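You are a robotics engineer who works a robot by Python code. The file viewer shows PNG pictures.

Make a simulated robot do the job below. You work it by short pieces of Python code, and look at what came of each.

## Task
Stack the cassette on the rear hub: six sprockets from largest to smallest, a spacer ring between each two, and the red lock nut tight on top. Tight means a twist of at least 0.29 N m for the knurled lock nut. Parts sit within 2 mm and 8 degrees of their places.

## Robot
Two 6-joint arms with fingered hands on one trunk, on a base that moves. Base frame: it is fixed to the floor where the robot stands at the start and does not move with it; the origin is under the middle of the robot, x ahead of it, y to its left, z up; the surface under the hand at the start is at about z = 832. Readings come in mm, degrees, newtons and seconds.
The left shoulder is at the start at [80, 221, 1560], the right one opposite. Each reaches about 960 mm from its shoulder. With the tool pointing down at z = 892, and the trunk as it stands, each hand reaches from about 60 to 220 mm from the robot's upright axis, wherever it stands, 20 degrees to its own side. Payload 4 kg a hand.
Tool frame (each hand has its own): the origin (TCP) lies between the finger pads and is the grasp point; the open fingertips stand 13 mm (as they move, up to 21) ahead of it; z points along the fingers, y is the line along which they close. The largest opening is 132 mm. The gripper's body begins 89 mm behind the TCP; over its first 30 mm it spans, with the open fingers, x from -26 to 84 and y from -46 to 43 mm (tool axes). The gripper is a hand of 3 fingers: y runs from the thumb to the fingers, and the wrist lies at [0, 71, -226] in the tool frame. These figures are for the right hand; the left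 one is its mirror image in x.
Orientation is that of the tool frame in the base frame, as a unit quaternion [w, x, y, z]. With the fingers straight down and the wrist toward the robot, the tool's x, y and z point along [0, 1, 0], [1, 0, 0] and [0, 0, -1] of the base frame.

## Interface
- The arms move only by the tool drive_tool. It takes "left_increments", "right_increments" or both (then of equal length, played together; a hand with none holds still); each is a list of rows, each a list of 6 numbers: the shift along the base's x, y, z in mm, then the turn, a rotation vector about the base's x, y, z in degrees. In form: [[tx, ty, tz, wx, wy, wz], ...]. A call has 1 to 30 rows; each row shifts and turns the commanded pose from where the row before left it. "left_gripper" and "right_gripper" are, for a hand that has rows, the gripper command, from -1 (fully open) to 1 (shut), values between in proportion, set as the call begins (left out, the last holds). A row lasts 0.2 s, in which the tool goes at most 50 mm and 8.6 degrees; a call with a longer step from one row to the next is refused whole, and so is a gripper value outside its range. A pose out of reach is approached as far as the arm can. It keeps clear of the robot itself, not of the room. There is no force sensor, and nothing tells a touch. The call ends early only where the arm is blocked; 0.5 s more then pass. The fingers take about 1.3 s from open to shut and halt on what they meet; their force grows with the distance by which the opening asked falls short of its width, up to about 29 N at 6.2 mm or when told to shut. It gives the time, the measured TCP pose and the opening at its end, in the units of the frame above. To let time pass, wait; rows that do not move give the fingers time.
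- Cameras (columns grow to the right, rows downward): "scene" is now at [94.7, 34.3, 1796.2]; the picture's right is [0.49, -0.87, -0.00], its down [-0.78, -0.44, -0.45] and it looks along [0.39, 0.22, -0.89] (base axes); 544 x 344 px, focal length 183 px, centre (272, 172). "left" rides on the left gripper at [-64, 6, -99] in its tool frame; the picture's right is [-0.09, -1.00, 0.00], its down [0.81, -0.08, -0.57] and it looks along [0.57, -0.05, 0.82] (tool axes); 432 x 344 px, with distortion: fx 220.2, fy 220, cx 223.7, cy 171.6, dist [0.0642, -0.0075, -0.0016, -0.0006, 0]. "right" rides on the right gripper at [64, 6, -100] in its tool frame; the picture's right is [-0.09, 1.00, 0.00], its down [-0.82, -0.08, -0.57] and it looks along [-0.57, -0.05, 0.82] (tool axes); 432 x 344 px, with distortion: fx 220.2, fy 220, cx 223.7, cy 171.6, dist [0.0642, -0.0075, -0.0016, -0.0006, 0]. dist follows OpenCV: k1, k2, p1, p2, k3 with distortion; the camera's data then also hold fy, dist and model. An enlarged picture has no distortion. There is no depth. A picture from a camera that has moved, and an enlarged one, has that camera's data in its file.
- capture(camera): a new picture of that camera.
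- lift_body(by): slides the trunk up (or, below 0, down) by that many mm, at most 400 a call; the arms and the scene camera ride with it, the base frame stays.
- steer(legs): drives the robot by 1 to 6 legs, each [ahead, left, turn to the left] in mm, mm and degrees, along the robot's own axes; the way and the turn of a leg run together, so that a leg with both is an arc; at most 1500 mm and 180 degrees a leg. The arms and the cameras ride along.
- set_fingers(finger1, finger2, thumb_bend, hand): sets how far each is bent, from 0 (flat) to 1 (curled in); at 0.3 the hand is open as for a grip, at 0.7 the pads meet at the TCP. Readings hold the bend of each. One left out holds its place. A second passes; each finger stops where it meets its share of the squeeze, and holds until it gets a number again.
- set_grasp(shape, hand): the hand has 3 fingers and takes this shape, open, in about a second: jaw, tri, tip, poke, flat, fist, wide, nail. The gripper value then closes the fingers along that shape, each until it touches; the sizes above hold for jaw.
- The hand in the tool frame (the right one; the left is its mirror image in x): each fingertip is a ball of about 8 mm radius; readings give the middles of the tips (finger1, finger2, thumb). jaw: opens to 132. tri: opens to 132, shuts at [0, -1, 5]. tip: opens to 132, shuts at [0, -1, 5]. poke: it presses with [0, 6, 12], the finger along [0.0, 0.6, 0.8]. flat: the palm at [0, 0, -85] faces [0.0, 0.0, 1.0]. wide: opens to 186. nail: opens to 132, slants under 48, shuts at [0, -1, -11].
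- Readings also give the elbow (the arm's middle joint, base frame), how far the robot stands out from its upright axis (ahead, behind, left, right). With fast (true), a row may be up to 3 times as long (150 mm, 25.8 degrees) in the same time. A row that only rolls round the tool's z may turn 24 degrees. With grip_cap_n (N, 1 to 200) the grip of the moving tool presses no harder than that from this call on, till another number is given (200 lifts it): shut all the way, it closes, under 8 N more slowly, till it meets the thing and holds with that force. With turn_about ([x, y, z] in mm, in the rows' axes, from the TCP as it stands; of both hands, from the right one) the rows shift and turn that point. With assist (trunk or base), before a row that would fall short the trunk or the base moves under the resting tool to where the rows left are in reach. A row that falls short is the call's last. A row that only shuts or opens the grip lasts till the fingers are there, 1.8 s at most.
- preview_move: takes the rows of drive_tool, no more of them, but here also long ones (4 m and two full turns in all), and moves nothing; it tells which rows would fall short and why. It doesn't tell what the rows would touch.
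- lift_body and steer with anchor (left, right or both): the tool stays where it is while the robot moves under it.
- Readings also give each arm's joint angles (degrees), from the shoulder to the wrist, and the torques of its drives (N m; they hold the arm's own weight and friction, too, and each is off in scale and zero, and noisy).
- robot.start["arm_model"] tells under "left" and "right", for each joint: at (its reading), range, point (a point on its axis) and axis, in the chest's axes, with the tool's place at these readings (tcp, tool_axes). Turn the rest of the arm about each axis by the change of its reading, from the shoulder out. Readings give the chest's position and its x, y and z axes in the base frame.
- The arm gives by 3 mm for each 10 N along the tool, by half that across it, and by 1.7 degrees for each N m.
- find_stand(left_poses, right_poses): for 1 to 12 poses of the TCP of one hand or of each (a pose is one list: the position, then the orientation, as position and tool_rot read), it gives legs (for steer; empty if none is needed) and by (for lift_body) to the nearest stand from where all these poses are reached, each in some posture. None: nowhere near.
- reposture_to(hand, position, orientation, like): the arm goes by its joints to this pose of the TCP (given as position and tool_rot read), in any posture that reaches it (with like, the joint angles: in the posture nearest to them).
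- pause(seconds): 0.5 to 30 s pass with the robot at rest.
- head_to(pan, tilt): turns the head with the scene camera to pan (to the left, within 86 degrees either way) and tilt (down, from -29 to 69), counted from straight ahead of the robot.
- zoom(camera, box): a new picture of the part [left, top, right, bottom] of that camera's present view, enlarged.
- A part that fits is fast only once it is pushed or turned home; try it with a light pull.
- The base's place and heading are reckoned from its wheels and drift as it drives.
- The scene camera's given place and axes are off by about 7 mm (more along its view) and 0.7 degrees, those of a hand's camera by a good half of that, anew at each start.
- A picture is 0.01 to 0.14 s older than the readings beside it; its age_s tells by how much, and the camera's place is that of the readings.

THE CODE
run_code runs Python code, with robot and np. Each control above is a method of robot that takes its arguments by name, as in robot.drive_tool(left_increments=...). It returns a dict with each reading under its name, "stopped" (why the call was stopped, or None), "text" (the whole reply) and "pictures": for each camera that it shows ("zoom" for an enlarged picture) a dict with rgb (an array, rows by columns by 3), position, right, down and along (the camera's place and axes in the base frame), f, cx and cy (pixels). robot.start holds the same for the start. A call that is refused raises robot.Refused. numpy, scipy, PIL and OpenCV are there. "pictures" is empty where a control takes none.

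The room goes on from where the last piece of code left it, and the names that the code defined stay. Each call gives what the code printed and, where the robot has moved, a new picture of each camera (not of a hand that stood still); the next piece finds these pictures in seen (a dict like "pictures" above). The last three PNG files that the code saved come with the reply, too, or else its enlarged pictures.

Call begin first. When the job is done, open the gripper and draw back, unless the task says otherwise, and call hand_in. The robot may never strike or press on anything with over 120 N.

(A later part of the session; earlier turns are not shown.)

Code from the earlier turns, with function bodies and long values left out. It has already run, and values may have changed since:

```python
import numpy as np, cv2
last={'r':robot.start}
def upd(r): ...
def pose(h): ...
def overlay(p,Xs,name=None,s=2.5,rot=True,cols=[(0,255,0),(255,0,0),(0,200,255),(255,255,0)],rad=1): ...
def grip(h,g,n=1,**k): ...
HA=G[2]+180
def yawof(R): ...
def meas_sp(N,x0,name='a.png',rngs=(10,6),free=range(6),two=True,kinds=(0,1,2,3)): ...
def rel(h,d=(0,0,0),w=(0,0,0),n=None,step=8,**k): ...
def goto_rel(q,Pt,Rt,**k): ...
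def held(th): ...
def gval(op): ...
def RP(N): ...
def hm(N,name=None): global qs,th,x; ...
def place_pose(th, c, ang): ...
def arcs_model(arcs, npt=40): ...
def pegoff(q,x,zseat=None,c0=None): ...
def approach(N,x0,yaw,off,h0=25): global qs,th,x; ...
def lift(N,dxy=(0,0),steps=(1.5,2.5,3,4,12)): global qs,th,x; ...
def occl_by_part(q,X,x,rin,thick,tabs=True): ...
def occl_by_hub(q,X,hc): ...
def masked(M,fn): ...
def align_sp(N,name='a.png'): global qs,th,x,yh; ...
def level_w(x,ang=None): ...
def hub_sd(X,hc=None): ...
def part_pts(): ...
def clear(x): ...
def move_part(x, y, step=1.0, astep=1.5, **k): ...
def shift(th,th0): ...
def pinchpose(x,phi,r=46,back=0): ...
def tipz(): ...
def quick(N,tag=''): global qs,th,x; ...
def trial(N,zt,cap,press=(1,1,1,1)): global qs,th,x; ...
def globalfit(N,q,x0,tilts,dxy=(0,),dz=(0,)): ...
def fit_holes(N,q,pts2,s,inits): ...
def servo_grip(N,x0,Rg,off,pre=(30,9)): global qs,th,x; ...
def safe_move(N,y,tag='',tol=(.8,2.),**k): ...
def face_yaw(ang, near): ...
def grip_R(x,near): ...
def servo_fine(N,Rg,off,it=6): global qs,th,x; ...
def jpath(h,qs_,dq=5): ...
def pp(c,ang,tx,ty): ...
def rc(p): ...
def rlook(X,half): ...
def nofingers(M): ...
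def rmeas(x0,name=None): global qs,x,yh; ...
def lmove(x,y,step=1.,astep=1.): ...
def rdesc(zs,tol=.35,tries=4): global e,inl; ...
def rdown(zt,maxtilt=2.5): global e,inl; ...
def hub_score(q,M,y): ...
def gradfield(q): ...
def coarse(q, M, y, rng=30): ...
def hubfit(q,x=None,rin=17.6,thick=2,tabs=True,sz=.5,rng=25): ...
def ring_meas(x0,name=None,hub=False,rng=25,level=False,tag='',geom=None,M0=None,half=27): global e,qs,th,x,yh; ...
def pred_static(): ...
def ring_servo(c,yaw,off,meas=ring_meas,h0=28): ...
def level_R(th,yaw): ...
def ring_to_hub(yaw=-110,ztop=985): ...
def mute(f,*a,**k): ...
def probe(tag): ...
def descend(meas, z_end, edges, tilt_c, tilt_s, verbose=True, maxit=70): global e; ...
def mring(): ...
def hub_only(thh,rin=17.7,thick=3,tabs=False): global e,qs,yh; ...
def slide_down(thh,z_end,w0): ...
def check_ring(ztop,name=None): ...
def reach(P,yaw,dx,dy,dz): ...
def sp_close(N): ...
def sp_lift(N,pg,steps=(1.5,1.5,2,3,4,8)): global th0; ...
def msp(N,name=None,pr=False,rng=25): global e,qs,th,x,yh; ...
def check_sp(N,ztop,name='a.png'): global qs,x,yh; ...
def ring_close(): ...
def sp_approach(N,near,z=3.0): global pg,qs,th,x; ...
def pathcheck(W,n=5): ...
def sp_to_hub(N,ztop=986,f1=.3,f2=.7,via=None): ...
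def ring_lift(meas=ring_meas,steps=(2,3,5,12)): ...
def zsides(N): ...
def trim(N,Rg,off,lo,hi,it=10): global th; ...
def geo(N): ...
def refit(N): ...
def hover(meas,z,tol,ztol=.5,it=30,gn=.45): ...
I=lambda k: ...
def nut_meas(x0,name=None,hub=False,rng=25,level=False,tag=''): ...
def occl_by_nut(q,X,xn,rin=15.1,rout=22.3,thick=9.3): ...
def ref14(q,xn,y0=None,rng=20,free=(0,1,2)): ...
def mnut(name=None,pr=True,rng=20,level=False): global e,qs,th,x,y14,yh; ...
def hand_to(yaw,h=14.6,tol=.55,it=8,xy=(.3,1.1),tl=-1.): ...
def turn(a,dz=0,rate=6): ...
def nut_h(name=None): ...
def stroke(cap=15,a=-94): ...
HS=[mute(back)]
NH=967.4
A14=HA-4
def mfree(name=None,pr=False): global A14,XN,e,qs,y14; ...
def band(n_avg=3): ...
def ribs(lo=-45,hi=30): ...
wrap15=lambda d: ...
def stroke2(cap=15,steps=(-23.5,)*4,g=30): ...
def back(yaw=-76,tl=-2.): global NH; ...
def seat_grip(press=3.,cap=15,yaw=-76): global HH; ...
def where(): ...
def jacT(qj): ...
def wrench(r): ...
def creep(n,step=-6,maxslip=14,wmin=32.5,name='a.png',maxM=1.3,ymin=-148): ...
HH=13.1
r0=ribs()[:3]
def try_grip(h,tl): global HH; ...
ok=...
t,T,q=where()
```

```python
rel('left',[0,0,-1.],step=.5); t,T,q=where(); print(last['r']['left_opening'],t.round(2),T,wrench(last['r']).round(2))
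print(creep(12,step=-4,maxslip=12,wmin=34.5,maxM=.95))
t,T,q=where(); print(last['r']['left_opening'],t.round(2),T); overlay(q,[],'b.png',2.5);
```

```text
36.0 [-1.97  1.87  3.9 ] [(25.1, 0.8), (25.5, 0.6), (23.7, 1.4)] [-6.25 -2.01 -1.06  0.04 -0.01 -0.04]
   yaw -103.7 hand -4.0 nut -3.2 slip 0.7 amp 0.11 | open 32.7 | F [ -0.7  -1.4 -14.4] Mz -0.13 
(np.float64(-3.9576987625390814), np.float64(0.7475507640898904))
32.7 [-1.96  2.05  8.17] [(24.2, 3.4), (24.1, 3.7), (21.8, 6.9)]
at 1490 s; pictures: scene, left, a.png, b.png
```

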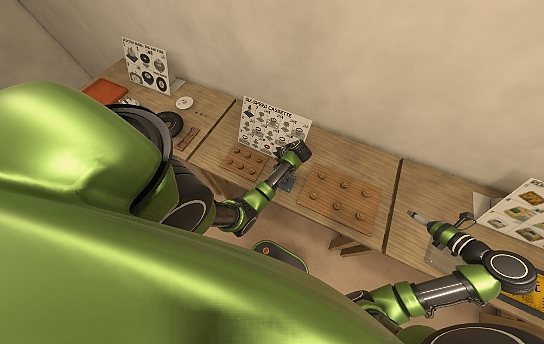

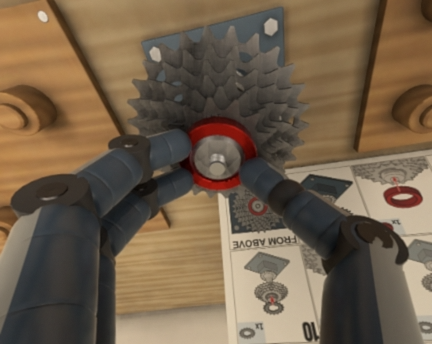

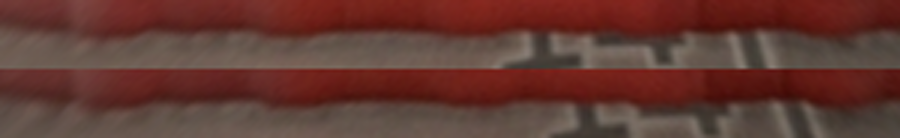

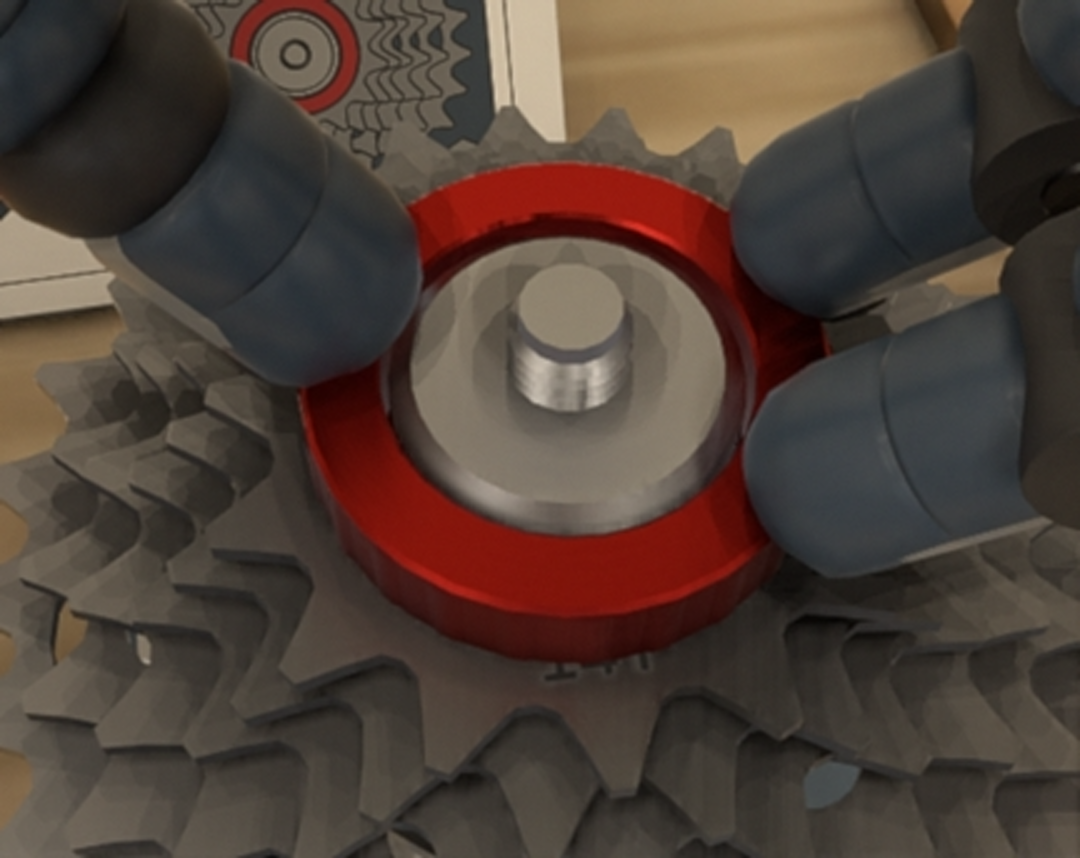

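```python
HH=13.5; HS.append(back()); r0=ribs()[:3]; print(np.round(r0,2))
def try_grip(h,tl,press=3.5,cap=29):
    grip('left',gval(50),1); upd(robot.pause(seconds=.5)); rel('left',[0,0,1],step=1)
    t=hand_to(-76,h,tol=.3,tl=tl,it=12); print('14T in tool',t.round(2))
    grip('left',gval(44),1,grip_cap_n=6); upd(robot.pause(seconds=.5))
    grip('left',gval(33),2,grip_cap_n=6); upd(robot.pause(seconds=1.)); t,T,q=where(); print(last['r']['left_opening'],t.round(2),T,wrench(last['r']).round(2))
    if last['r']['left_opening']<35.5: return False
    rel('left',[0,0,-press],step=.7); t,T,q=where(); print('pressed',last['r']['left_opening'],t.round(2),T,wrench(last['r']).round(2))
    grip('left',gval(30),2,grip_cap_n=cap); upd(robot.pause(seconds=.8)); t,T,q=where(); print(last['r']['left_opening'],t.round(2),T,wrench(last['r']).round(2))
    return last['r']['left_opening']>34.5
for h,tl in [(12.2,-1.6),(11.9,-1.6),(12.2,-1.2)]:
    ok=try_grip(h,tl)
    if ok: break
print(ok)
if ok: print(creep(14,step=-5,maxslip=24,wmin=33.5,maxM=1.5))
t,T,q=where(); print(last['r']['left_opening'],t.round(2),T); overlay(q,[],'b.png',2.5);
```

```text
0.21212121212121215 open 52.9 [[-12.0, 33.5, 4.6], [12.0, 33.2, 5.2], [0.4, -35.4, 4.9]] [0.54, 0.54, 0.54]
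nut top 964.68 ('n 74 inl 0.47 med 0.82', 'n 103 inl 0.59 med 0.59') 14T in tool [ 0.26  1.12 13.84] angle -3.9
[-75.96  -2.26   0.09]
0.24242424242424243 open 50.2 [[-12.1, 33.3, 3.9], [12.6, 33.2, 4.6], [-0.3, -33.8, 3.7]] [0.55, 0.55, 0.55]
14T in tool [ 0.53  1.52 11.93]
0.33333333333333337 open 43.8 [[-11.6, 29.1, 5.2], [12.1, 29.3, 5.1], [0.3, -30.3, 4.2]] [0.58, 0.58, 0.56]
0.5 open 39.6 [[-12.0, 26.9, 5.0], [12.3, 27.3, 5.0], [0.5, -27.1, 2.5]] [0.59, 0.59, 0.58]
38.3 [0.07 1.43 3.22] [(28.2, -1.1), (28.6, -1.2), (28.0, -1.6)] [ 0.2   0.53 -2.93 -0.04  0.05  0.06]
pressed 38.4 [0.04 1.17 3.  ] [(28.4, -1.3), (27.9, -0.9), (27.7, -1.8)] [  1.97  -1.1  -12.21   0.04  -0.02   0.08]
0.5454545454545454 open 37.8 [[-11.8, 26.0, 4.4], [12.3, 26.7, 3.6], [0.1, -25.9, 3.4]] [0.6, 0.6, 0.59]
37.4 [-0.01  1.6   2.52] [(27.1, -1.2), (28.0, -0.4), (27.5, -1.6)] [  2.54  -1.72 -10.55   0.02   0.01   0.11]
True
   yaw -79.4 hand -3.5 nut -0.8 slip 2.7 amp 0.10 | open 37.8 | F [  1.3  -1.1 -11.2] Mz -0.75 
   yaw -84.2 hand -8.3 nut -0.7 slip 7.5 amp 0.11 | open 37.8 | F [ -0.2  -1.6 -11. ] Mz -0.67 
   yaw -89.7 hand -13.7 nut -0.7 slip 13.1 amp 0.11 | open 37.9 | F [-4.1 -1.1 -8.5] Mz -0.55 
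   yaw -94.8 hand -18.9 nut -1.2 slip 17.7 amp 0.11 | open 37.2 | F [-8.4  0.9 -8.6] Mz -0.25 
   yaw -99.8 hand -23.8 nut -0.7 slip 23.1 amp 0.13 | open 36.0 | F [-12.    0.9  -6.2] Mz -0.47 
   yaw -104.4 hand -28.5 nut -2.7 slip 25.8 amp 0.10 | open 36.0 | F [-12.1   2.1  -8.3] Mz -0.48 
(np.float64(-28.495615696898753), np.float64(25.765230092706304))
36.0 [-6.3   1.58  2.97] [(25.4, -1.5), (27.0, -0.6), (28.4, -0.4)]
at 1511 s; pictures: scene, left, a.png, b.png
```

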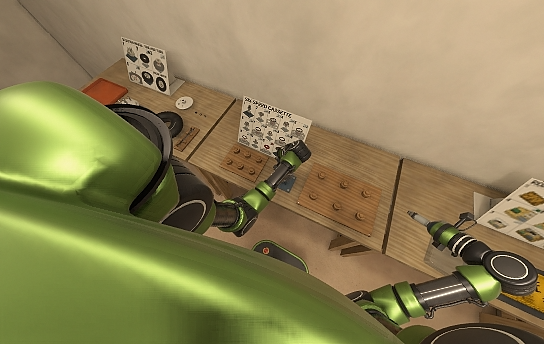

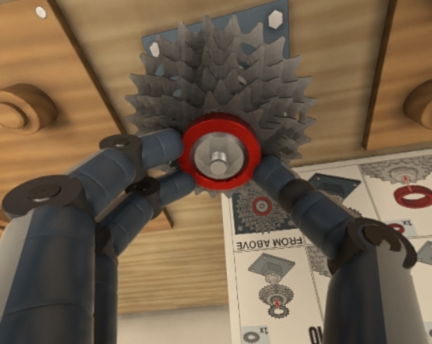

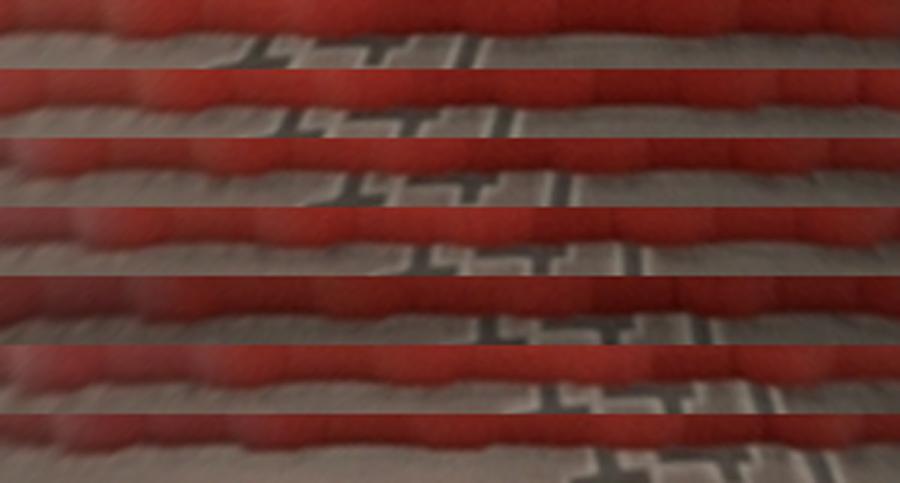

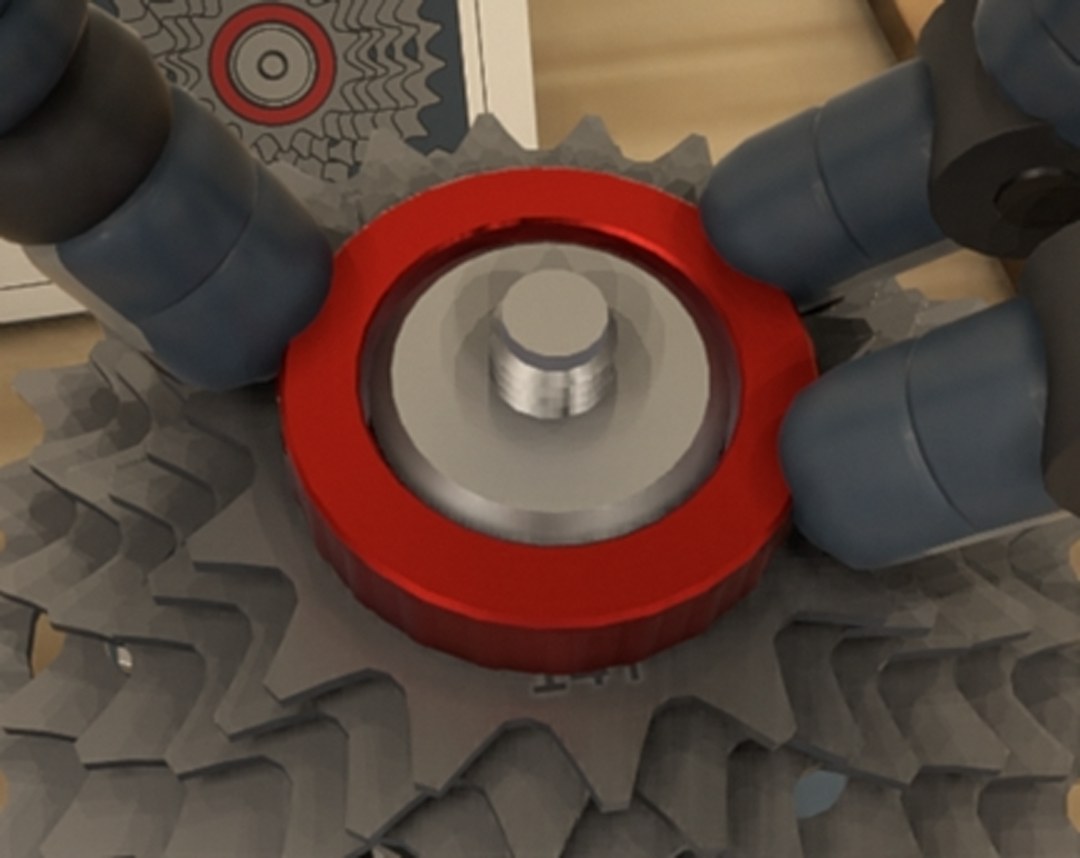

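```python
turn(10,0,3)
HH=13.5; HS.append(back()); r0=np.mean([ribs()[:3] for _ in range(2)],0); print('ribs before',np.round(r0,2))
for h,tl in [(12.2,-1.6),(11.9,-1.6),(12.2,-1.2)]:
    ok=try_grip(h,tl,press=0.01)
    if ok: break
print(ok)
def wavg(n=3):
    return np.mean([wrench(upd(robot.drive_tool(left_increments=[[0,0,0,0,0,0]]))) for _ in range(n)],0)
if ok:
    print('zero',wavg().round(2)); y0,p0,_,_=ribs()
    for k in range(4):
        r=turn(-2.5,0,3); W1=wrench(r); W=wavg(2); y1,p1,a1,_=ribs()
        print('hand %.1f nut %.1f | first Mz %.2f | later F %s M %s | open %.1f'%(y1-y0,(y1-y0)+((p1-p0+3)%15-3),W1[5],W[:3].round(1),W[3:].round(2),r['left_opening']))
        if r['left_opening']<34.5: break
    t,T,q=where(); print(t.round(2),T)
```

```text
0.21212121212121215 open 56.7 [[-12.3, 34.7, 4.7], [12.1, 42.1, 5.9], [-0.3, -35.2, 3.5]] [0.54, 0.49, 0.54]
nut top 964.81 ('n 63 inl 0.51 med 0.67', 'n 104 inl 0.62 med 0.64') 14T in tool [ 0.16  0.97 13.45] angle 0.5
ribs before [-75.99  -1.07   0.08]
0.24242424242424243 open 50.3 [[-12.0, 33.4, 4.8], [12.9, 32.6, 5.0], [0.1, -34.1, 3.8]] [0.55, 0.55, 0.55]
14T in tool [ 0.23  1.7  12.16]
0.33333333333333337 open 41.7 [[-11.6, 27.8, 5.1], [12.1, 30.0, 5.5], [0.1, -28.4, 4.6]] [0.58, 0.57, 0.58]
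0.5 open 39.6 [[-12.6, 26.6, 4.9], [12.1, 30.0, 5.5], [0.8, -27.4, 3.9]] [0.58, 0.57, 0.58]
39.7 [0.25 1.5  3.13] [(28.2, -1.1), (30.9, -1.6), (28.9, -1.6)] [-1.03  1.66 -1.45 -0.    0.04  0.1 ]
pressed 39.7 [0.25 1.52 3.13] [(28.2, -1.1), (30.9, -1.6), (28.9, -1.6)] [-1.16  1.41 -0.94 -0.02  0.02  0.09]
0.5454545454545454 open 39.3 [[-11.8, 25.9, 3.8], [12.1, 30.0, 5.5], [0.2, -26.5, 3.5]] [0.6, 0.56, 0.58]
39.3 [0.33 1.82 2.97] [(27.0, -0.2), (30.6, -1.7), (28.3, -1.3)] [ 2.16  0.56 -1.16 -0.    0.05  0.07]
True
zero [ 2.01  0.83 -0.76  0.    0.04  0.04]
hand -1.9 nut -1.7 | first Mz -0.31 | later F [ 4.1  2.1 -4.7] M [-0.02 -0.03 -0.16] | open 39.5
hand -4.1 nut -3.5 | first Mz -0.50 | later F [ 4.   2.6 -2.1] M [-0.01 -0.02 -0.32] | open 39.6
hand -6.0 nut -4.7 | first Mz -0.53 | later F [ 3.3  0.4 -3.9] M [-0.03  0.02 -0.47] | open 39.4
hand -8.4 nut -4.2 | first Mz -0.64 | later F [ 3.   1.7 -3.9] M [ 0.01  0.01 -0.54] | open 39.5
[-0.2   2.04  2.79] [(26.5, -0.4), (30.6, -2.0), (28.7, -0.9)]
at 1538 s; pictures: scene, left, 4706_zoom.png, 4711_zoom.png, 4713_zoom.png
```

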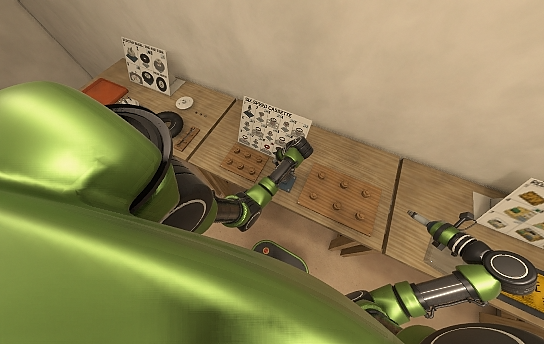

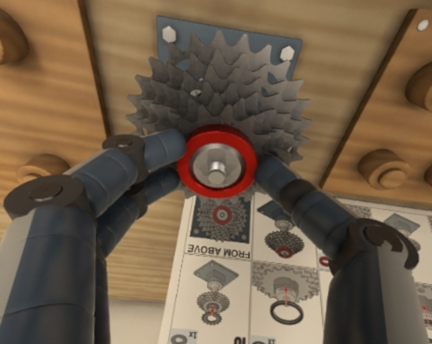

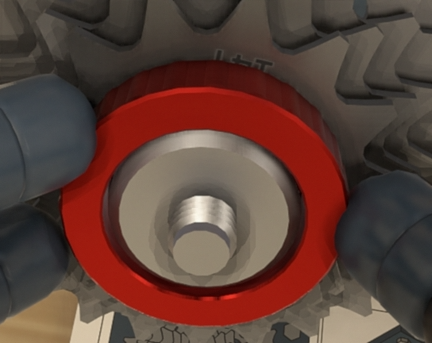

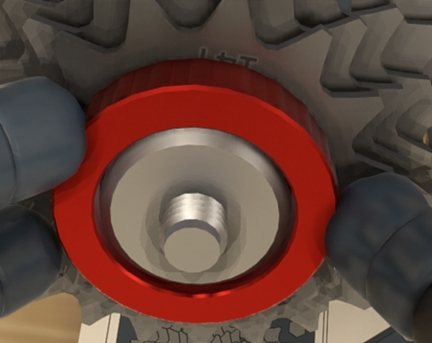

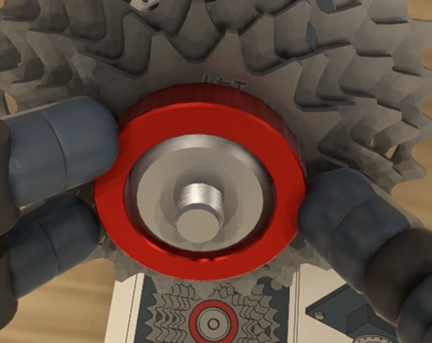

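```python
y0,p0,_,_=ribs(); S=0
for k in range(5):
    r=turn(-3,0,3); W1=wrench(r); W=wavg(2); y1,p1,a1,_=ribs(); d=(p1-p0+4.5)%15-4.5; S+=d+(y1-y0); y0,p0=y1,p1
    print('yaw %.1f nut %.1f | first Mz %.2f | later F %s M %s | open %.1f'%(y1,S,W1[5],W[:3].round(1),W[3:].round(2),r['left_opening']))
    if r['left_opening']<34.5 or abs(W[5])>1.1: break
t,T,q=where(); print(t.round(2),T)
HH=13.5; HS.append(back()); r1=np.mean([ribs()[:3] for _ in range(2)],0); print('ribs after',np.round(r1,2)); mfree('a.png',True)
```

```text
yaw -87.8 nut 0.3 | first Mz -0.60 | later F [ 0.1  0.9 -2.7] M [ 0.   -0.02 -0.57] | open 39.9
yaw -90.9 nut -0.0 | first Mz -0.58 | later F [-0.7 -0.2 -2.7] M [ 0.03 -0.01 -0.46] | open 40.1
yaw -93.7 nut 0.2 | first Mz -0.58 | later F [-3.3  0.4 -2.3] M [ 0.03 -0.01 -0.46] | open 40.2
yaw -96.9 nut 0.0 | first Mz -0.34 | later F [-6.2  0.8 -1.5] M [-0.01  0.02 -0.4 ] | open 39.7
yaw -100.0 nut 0.6 | first Mz -0.51 | later F [-7.5  2.3  2. ] M [ 0.02  0.02 -0.48] | open 39.7
[-4.12  1.73  2.98] [(26.8, -1.1), (31.4, -2.5), (27.7, -0.2)]
0.21212121212121215 open 52.5 [[-13.1, 33.7, 5.1], [12.4, 34.0, 5.3], [0.9, -34.9, 3.7]] [0.54, 0.54, 0.54]
nut top 964.82 ('n 66 inl 0.47 med 0.75', 'n 105 inl 0.70 med 0.54') 14T in tool [ 0.69  2.04 13.45] angle -3.1
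ribs after [-75.84  -5.68   0.07]
nut [493.42 385.79 964.82] n 146 inl 0.55 med 0.61 14T [492.89 385.85 955.78] angle -3.1 n 108 inl 0.94 med 0.09
at 1549 s; pictures: scene, left, a.png
```

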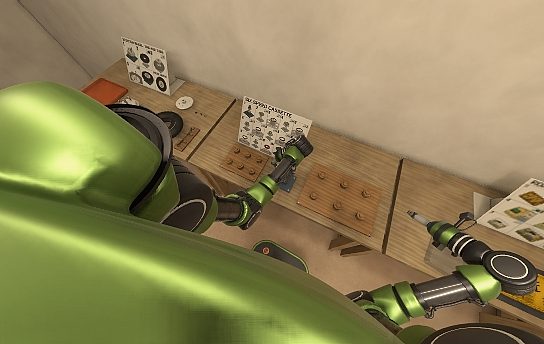

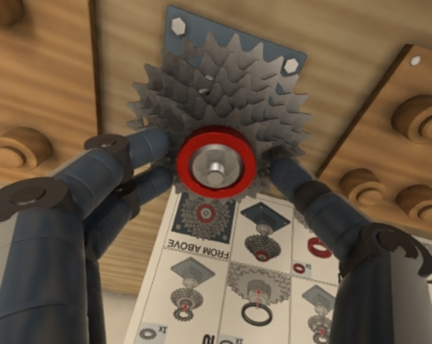

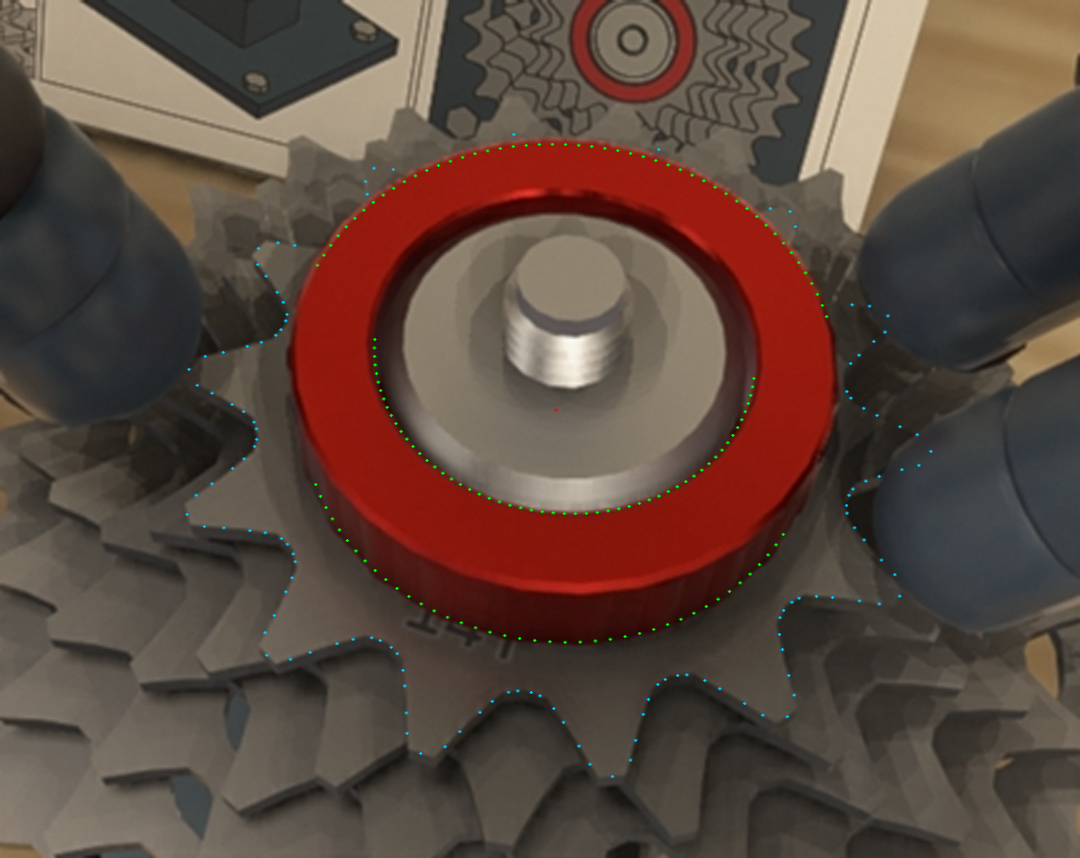

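```python
def good_grip():
    for h,tl in [(12.4,-1.5),(12.3,-1.8),(12.5,-1.3),(12.2,-1.8),(12.4,-1.6)]:
        ok=mute(try_grip,h,tl,.01,200); t,T,q=where(); print('  try',h,tl,ok,last['r']['left_opening'],T)
        if ok and max(a for a,b in T)<29.4: return True
    return False
ph=r1[1]; LOG=[]
for att in range(3):
    if not good_grip(): print('no grip'); break
    print('  zero',wavg(2).round(2))
    for k in range(5):
        r=turn(-3.5,0,3.5); W=wrench(r); t,T,q=where()
        print('  yaw %.1f F %s M %s open %.1f'%(yawof(pose('left')[1]),W[:3].round(1),W[3:].round(2),r['left_opening']),T)
        if r['left_opening']<35 or max(b for a,b in T)>.7: break
    HH=13.3; mute(back); r1=np.mean([ribs()[:3] for _ in range(2)],0); gain=-((r1[1]-ph+12)%15-12); ph=r1[1]
    print('attempt',att,'nut gained %.1f'%gain,'top %.2f'%NH,'14T angle %.1f'%(A14-HA)); LOG.append(gain)
    if gain<1.2: break
mfree('a.png',True)
```

```text
try 12.4 -1.5 True 42.5 [(31.9, -1.9), (32.2, -1.4), (28.4, -1.3)]
  try 12.3 -1.8 False 33.1 [(25.0, -1.2), (25.4, -1.0), (24.8, -0.8)]
  try 12.5 -1.3 False 32.1 [(25.6, -1.1), (25.1, -1.1), (25.4, 0.5)]
  try 12.2 -1.8 False 32.5 [(25.5, -0.2), (25.3, 1.0), (24.8, -0.1)]
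  try 12.4 -1.6 True 35.7 [(25.9, -0.8), (25.9, -0.5), (27.8, -1.9)]
  zero [-0.07 -1.67 -0.82 -0.09  0.05  0.05]
  yaw -78.3 F [-0.8 -1.3 -0.3] M [-0.02  0.03 -0.42] open 35.8 [(26.1, -0.7), (25.7, -0.5), (27.8, -1.7)]
  yaw -81.2 F [-0.5 -1.1 -1.9] M [-0.05  0.02 -0.73] open 36.0 [(26.0, -0.8), (25.4, -0.4), (28.0, -1.8)]
  yaw -85.0 F [-3.6 -2.1 -2. ] M [ 0.04 -0.   -0.6 ] open 36.0 [(25.1, -1.3), (25.9, -0.3), (28.1, -1.5)]
  yaw -88.5 F [-7.  -2.2 -0.4] M [-0.01 -0.   -0.51] open 36.0 [(24.9, -1.2), (25.3, -0.8), (28.1, -1.5)]
  yaw -91.9 F [-9.2 -1.7  0.6] M [ 0.01 -0.02 -0.53] open 35.7 [(25.4, -1.1), (25.6, -0.6), (28.2, -1.4)]
attempt 0 nut gained 8.7 top 964.67 14T angle -2.8
  try 12.4 -1.5 False 34.2 [(24.8, 0.0), (24.8, -1.2), (23.8, 0.4)]
  try 12.3 -1.8 False 34.1 [(24.3, 0.1), (25.2, -1.0), (25.4, -0.3)]
  try 12.5 -1.3 True 39.7 [(31.3, -2.3), (26.3, -0.5), (28.1, -0.3)]
  try 12.2 -1.8 False 31.5 [(24.2, -0.0), (25.0, 1.4), (24.9, 0.2)]
  try 12.4 -1.6 False 32.6 [(24.5, 0.9), (26.3, 1.3), (27.0, 0.3)]
no grip
nut [493.46 385.42 964.67] n 130 inl 0.82 med 0.32 14T [493.61 385.99 954.89] angle 2.1 n 76 inl 0.92 med 0.13
at 1636 s; pictures: scene, left, a.png
```

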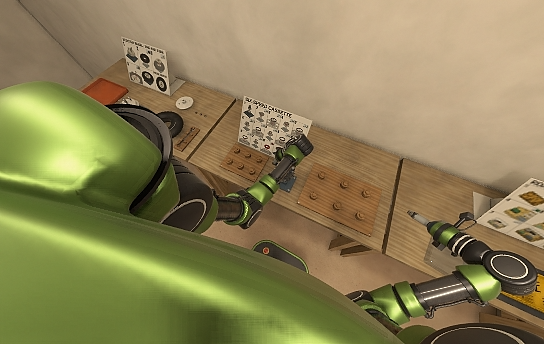

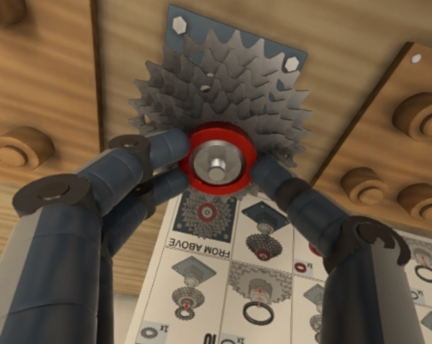

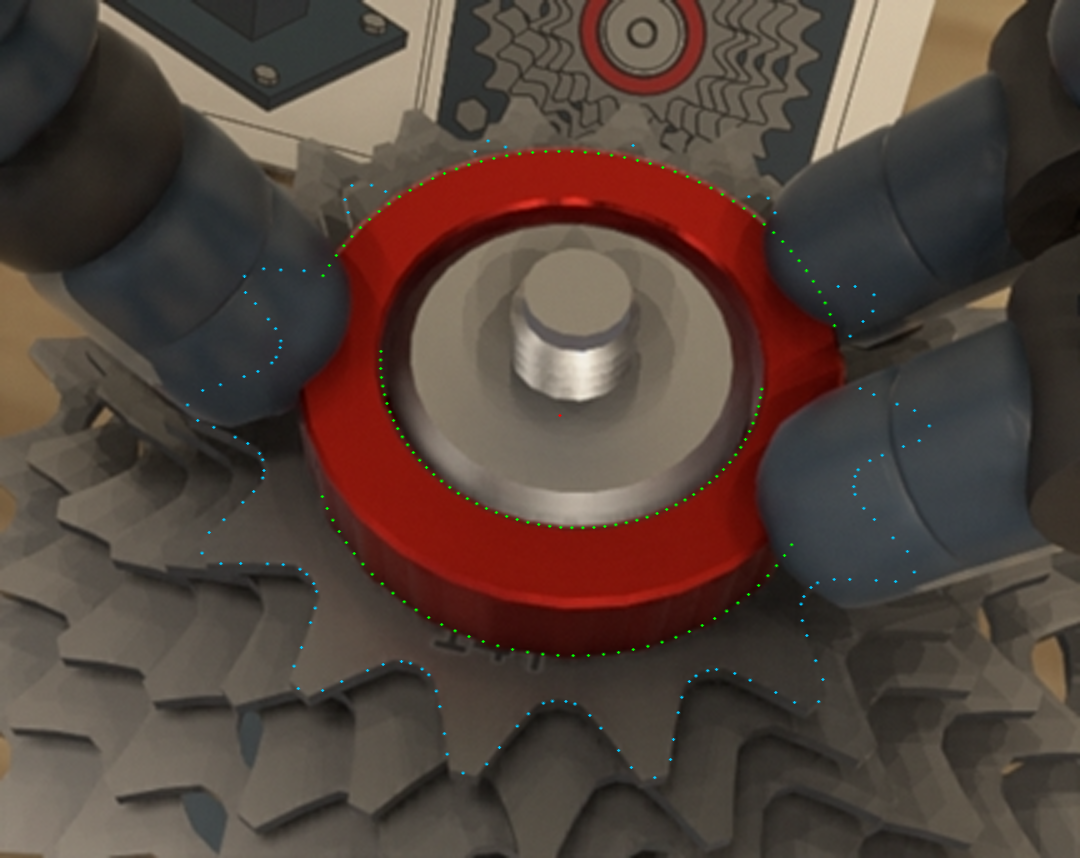

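```python
HH=14.5; mute(back); r2=np.mean([ribs()[:3] for _ in range(3)],0); print('rib phase after the twist %.2f, now %.2f'%(ph,r2[1]),r2.round(2),'top %.2f'%NH,'14T angle %.1f'%(A14-HA))
mfree('a.png',True)
```

```text
rib phase after the twist 0.60, now 6.28 [-75.6    6.28   0.1 ] top 964.77 14T angle 2.8
nut [493.72 384.87 964.77] n 147 inl 0.84 med 0.32 14T [493.89 385.41 954.98] angle 2.8 n 115 inl 0.95 med 0.10
at 1640 s; pictures: scene, left, a.png
```

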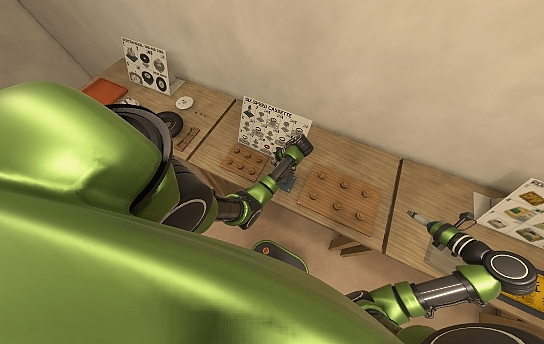

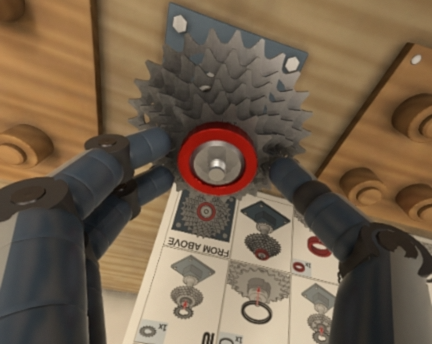

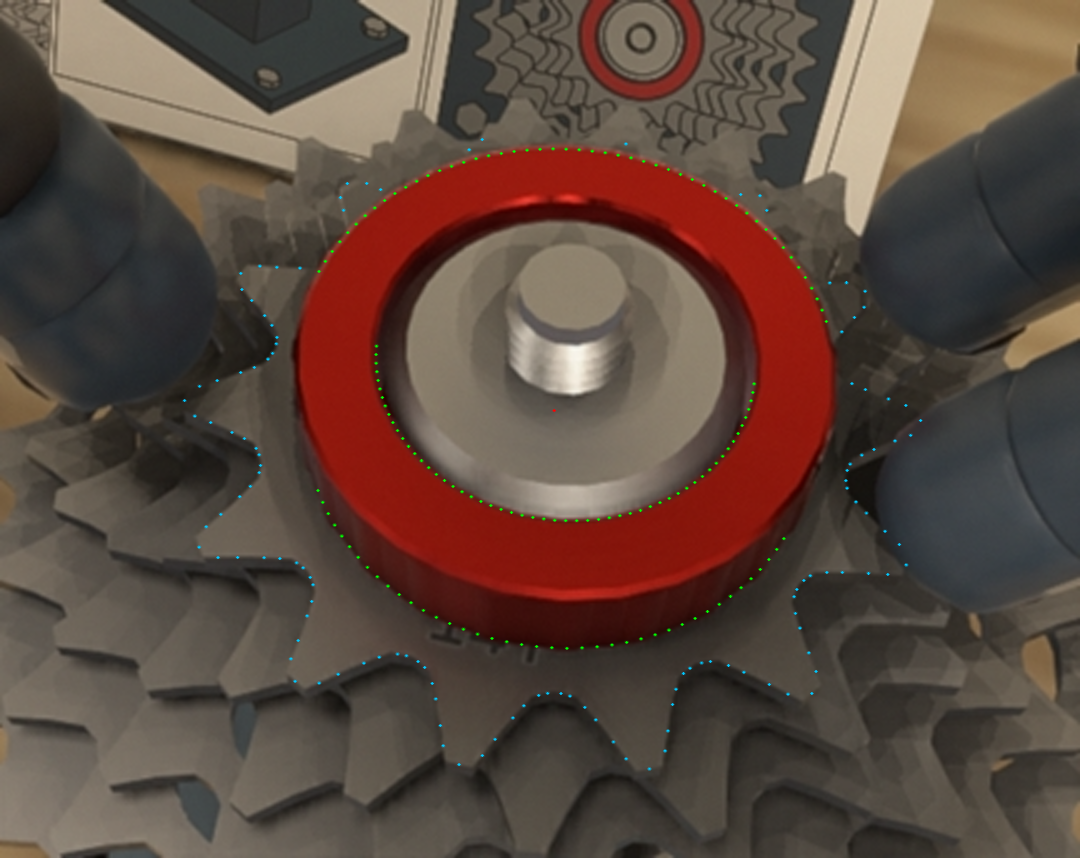

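```python
for k in range(4):
    upd(robot.pause(seconds=10)); mfree(); r3=np.mean([ribs()[:3] for _ in range(2)],0); print('t %.0f rib phase %.2f 14T angle %.2f'%(last['r']['t'],r3[1],A14-HA))
```

```text
t 1650 rib phase 6.30 14T angle 2.71
t 1660 rib phase 6.31 14T angle 2.70
t 1670 rib phase 6.44 14T angle 2.70
t 1680 rib phase 6.27 14T angle 2.70
at 1680 s; pictures: scene, 5049_zoom.png, 5051_zoom.png, 5053_zoom.png
```

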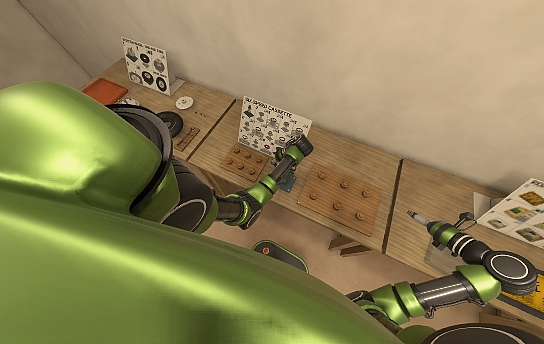

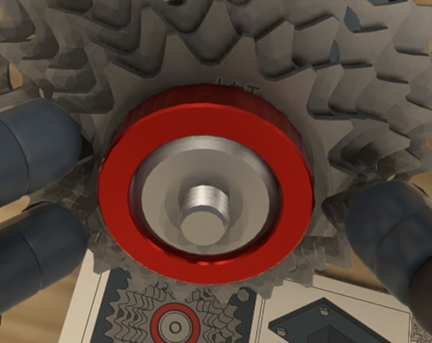

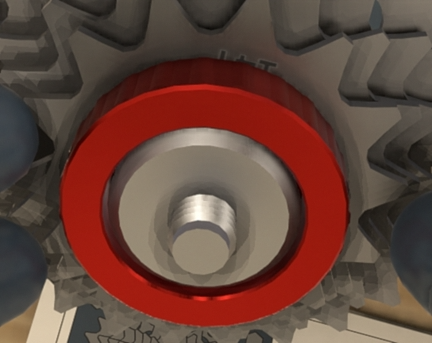

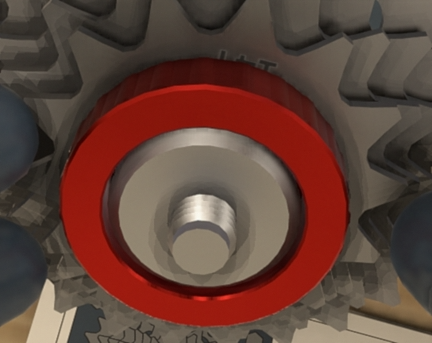

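```python
r=robot.capture(camera='left')
from PIL import Image
Image.fromarray(r['pictures']['left']['rgb']).resize((864,688)).save('/tmp/l.png')
print(r['text'][:1500])
```

```text
taken
at 1680 s; pictures: l.png
```

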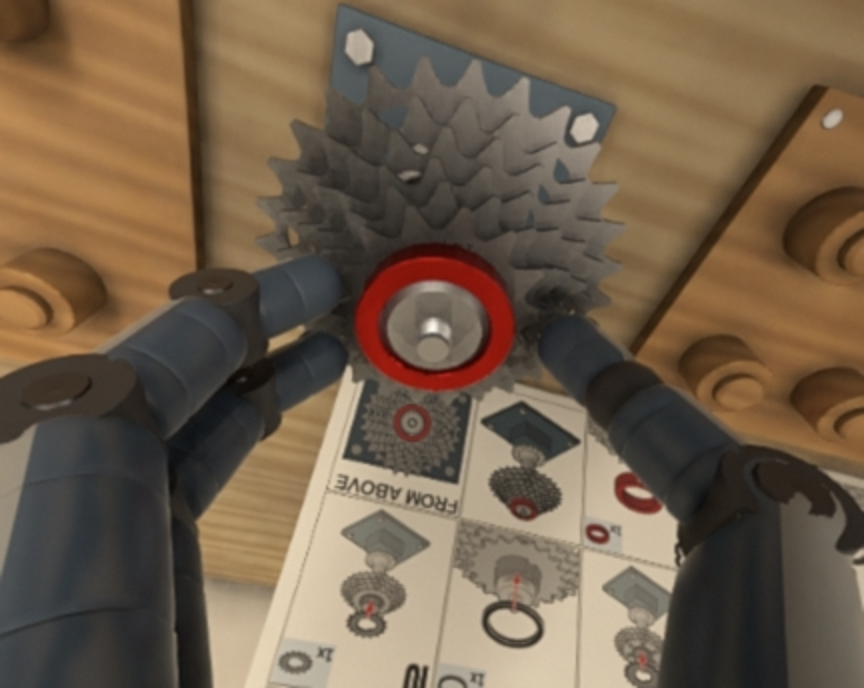

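```python
print('ribs before',ribs()[:3]); 
ok=try_grip(12.3,-1.6,press=.01,cap=200); print(ok)
print('ribs after',ribs()[:3])
t,T,q=where(); print(t,T, last['r']['left_opening'], wavg(3).round(2))
```

```text
ribs before (np.float64(-75.64152155238307), np.float64(6.380316740689197), np.float64(0.10050157910591305))
0.24242424242424243 open 50.4 [[-12.4, 31.9, 4.3], [12.7, 33.3, 5.8], [0.2, -33.8, 4.5]] [0.55, 0.55, 0.54]
14T in tool [ 0.83  1.43 12.12]
0.33333333333333337 open 40.4 [[-11.4, 28.8, 4.4], [11.2, 28.8, 4.9], [0.9, -28.3, 4.1]] [0.57, 0.57, 0.58]
0.5 open 34.5 [[-11.9, 24.0, 4.3], [11.6, 23.7, 4.8], [-0.5, -23.8, 3.2]] [0.6, 0.6, 0.6]
34.1 [0.32 2.03 3.4 ] [(24.1, -1.5), (23.7, -1.1), (25.8, -0.3)] [-0.64 -0.18 -4.07 -0.02  0.01  0.11]
False
ribs after (np.float64(-76.08185827568822), np.float64(5.377006760160062), np.float64(0.09919973299339775))
[0.31133485 2.02344631 3.39573913] [(24.2, -1.5), (23.7, -1.1), (25.8, -0.3)] 34.1 [-0.71 -0.45 -3.51 -0.03  0.04  0.07]
at 1689 s; pictures: scene, left, 5077_zoom.png, 5079_zoom.png, 5081_zoom.png
```

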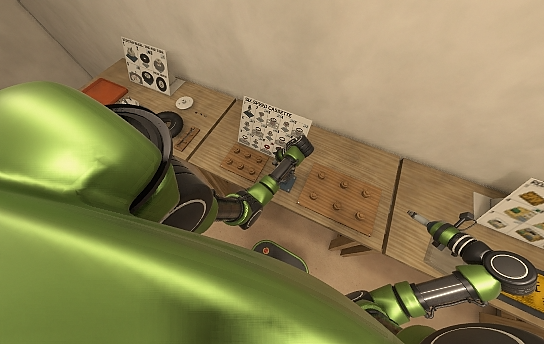

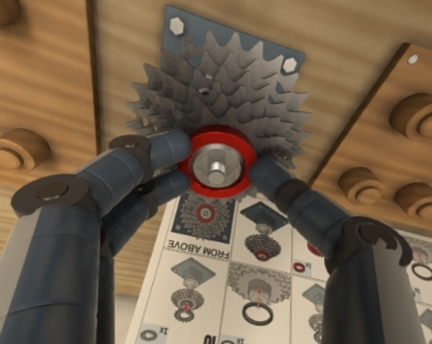

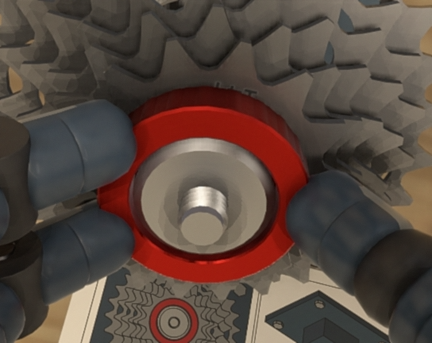

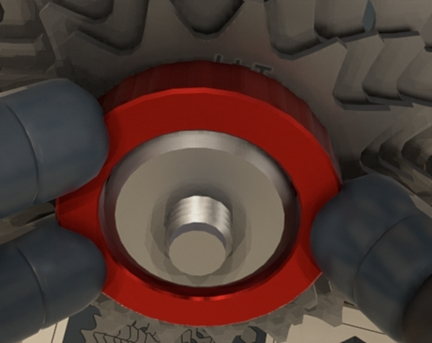

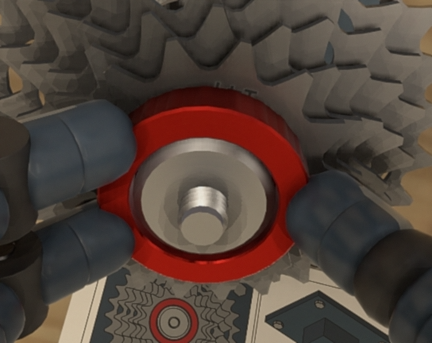

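```python
ok=good_grip(); print(ok)
print('ribs after',ribs()[:3])
t,T,q=where(); print(t,T, last['r']['left_opening'], wavg(3).round(2))
```

```text
try 12.4 -1.5 False 32.6 [(25.0, -1.3), (24.6, -0.3), (25.3, -0.2)]
  try 12.3 -1.8 False 33.2 [(25.8, 0.4), (25.8, -0.2), (26.7, 1.0)]
  try 12.5 -1.3 True 42.1 [(31.0, -1.8), (31.6, -1.8), (27.7, -1.0)]
  try 12.2 -1.8 True 40.6 [(25.9, -0.2), (31.5, -1.8), (28.0, -1.4)]
  try 12.4 -1.6 True 37.7 [(26.5, -0.6), (26.9, -1.4), (29.1, -0.7)]
True
ribs after (np.float64(-75.97310258879966), np.float64(-1.2952133687718377), np.float64(0.07389988383853852))
[0.39241242 1.50078472 3.19387963] [(26.5, -0.6), (26.9, -1.4), (29.1, -0.7)] 37.7 [-0.86 -1.5   1.07 -0.06  0.05  0.1 ]
at 1735 s; pictures: scene, left, 5225_zoom.png, 5227_zoom.png, 5229_zoom.png
```

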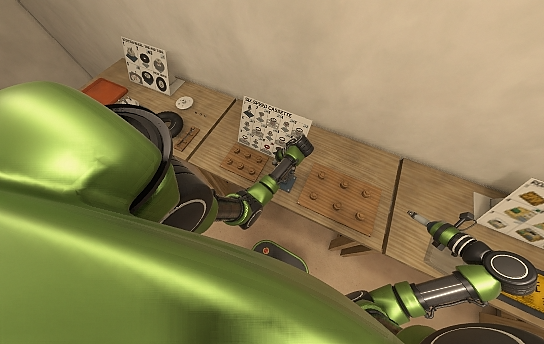

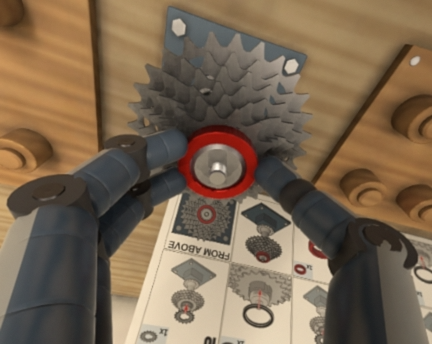

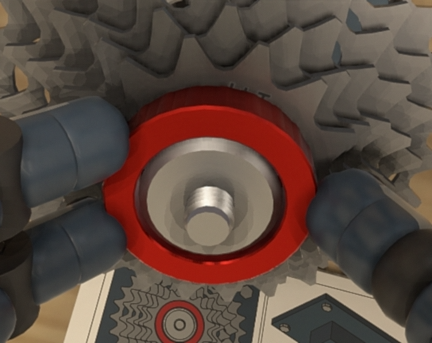

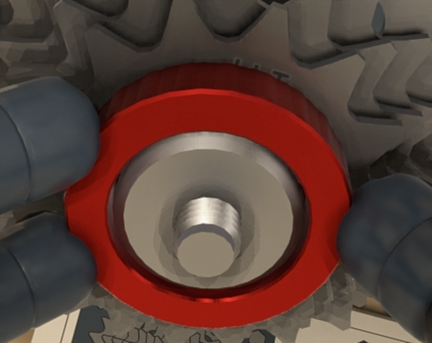

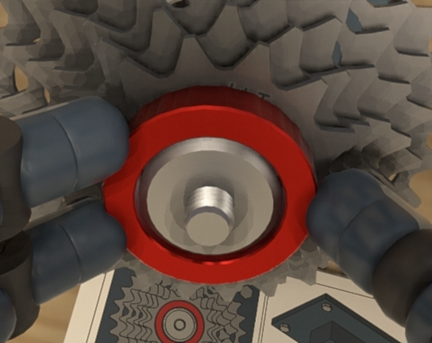

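```python
print(mfree(), 'angle 14T %.1f'%(A14-HA))
ims=[]
y0,p0,a0,im=ribs(); print(y0,p0,a0)
for k in range(5):
    r=turn(-3.5,0,3.5); W=wrench(r); y1,p1,a1,im=ribs(); ims.append(im)
    print('yaw %.1f phase %.1f amp %.2f abs %.1f | open %.1f F %s Mz %.2f'%(y1,p1,a1,(y1+p1)%15,r['left_opening'],W[:3].round(1),W[5]),r['stopped'] or '')
    if r['left_opening']<33 or r['stopped']: break
t,T,q=where(); print(t,T, wavg(3).round(2))
```

```text
0.93 angle 14T -2.3
-75.97349186293152 -1.2781724696633718 0.08382486398897442
yaw -78.6 phase -0.1 amp 0.08 abs 11.3 | open 37.7 F [-0.3 -1.1 -0.8] Mz -0.22 
yaw -81.6 phase 2.1 amp 0.08 abs 10.5 | open 37.7 F [1.2 0.9 0.9] Mz -0.61 
yaw -85.5 phase 5.7 amp 0.09 abs 10.2 | open 37.7 F [-0.4  0.2 -1.2] Mz -0.53 
yaw -88.5 phase -7.1 amp 0.10 abs 9.4 | open 37.8 F [-1.8 -0.  -1.2] Mz -0.50 
yaw -92.0 phase -3.8 amp 0.08 abs 9.2 | open 37.8 F [-5.   1.2 -1.2] Mz -0.57 
[-1.97035392  2.31659563  3.24263902] [(27.0, -1.4), (27.0, -0.6), (30.0, -0.6)] [-5.43  0.51 -0.97  0.04  0.   -0.16]
at 1740 s; pictures: scene, left, 5249_zoom.png, 5252_zoom.png, 5254_zoom.png
```

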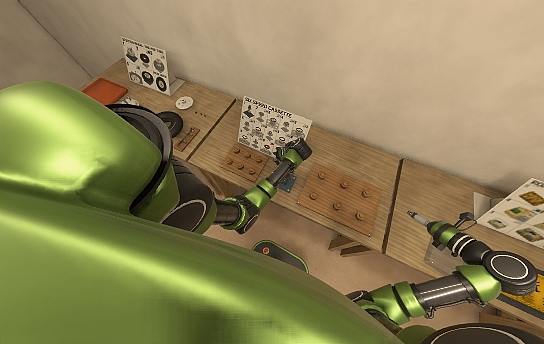

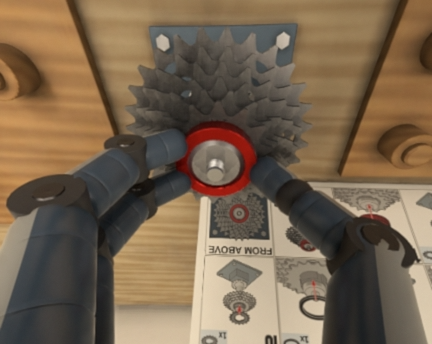

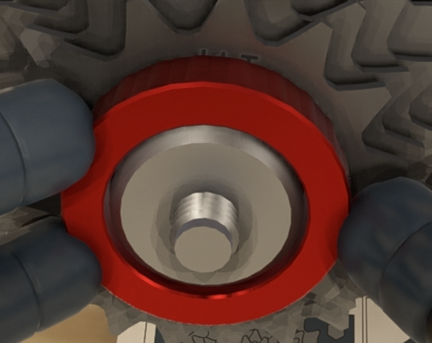

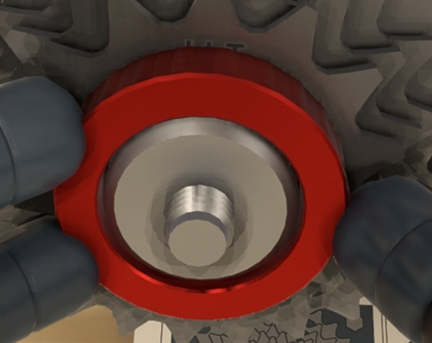

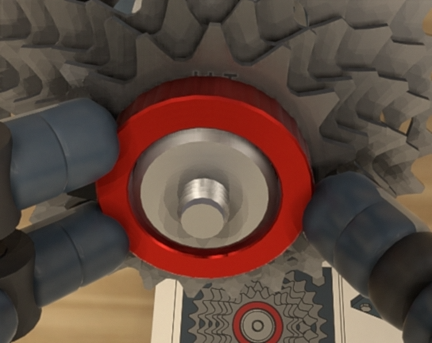

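```python
grip('left',gval(46),1); upd(robot.pause(seconds=.5))
y1,p1,a1,im=ribs(); print('open: abs %.1f'%((y1+p1)%15),a1, last['r']['left_opening'], wavg(2).round(2))
rel('left',[0,0,4],step=1.5)
grip('left',gval(60),1); upd(robot.pause(seconds=.5))
y1,p1,a1,im=ribs(); print('lifted: abs %.1f'%((y1+p1)%15),a1)
print(mfree(), 'angle 14T %.1f'%(A14-HA)); print(nut_h('n.png'))
rel('left',[0,0,14],step=4)
upd(robot.pause(seconds=15))
y1,p1,a1,im=ribs(); print('later: abs %.1f'%((y1+p1)%15),a1)
```

```text
0.303030303030303 open 44.7 [[-11.3, 30.8, 4.8], [11.8, 27.6, 4.1], [-0.3, -28.6, 2.8]] [0.57, 0.58, 0.56]
open: abs 9.6 0.07066151459687939 45.1 [ 0.12  0.07 -1.24 -0.01  0.04  0.04]
0.09090909090909094 open 59.4 [[-12.1, 37.0, 5.0], [11.9, 38.9, 5.0], [0.3, -38.0, 4.2]] [0.52, 0.52, 0.52]
lifted: abs 9.1 0.07047793469088041
0.98 angle 14T -3.5
(np.float64(964.709073233208), 'n 69 inl 0.45 med 0.79', 'n 103 inl 0.76 med 0.49')
later: abs 9.5 0.10450456667163363
at 1761 s; pictures: scene, left, n.png
```

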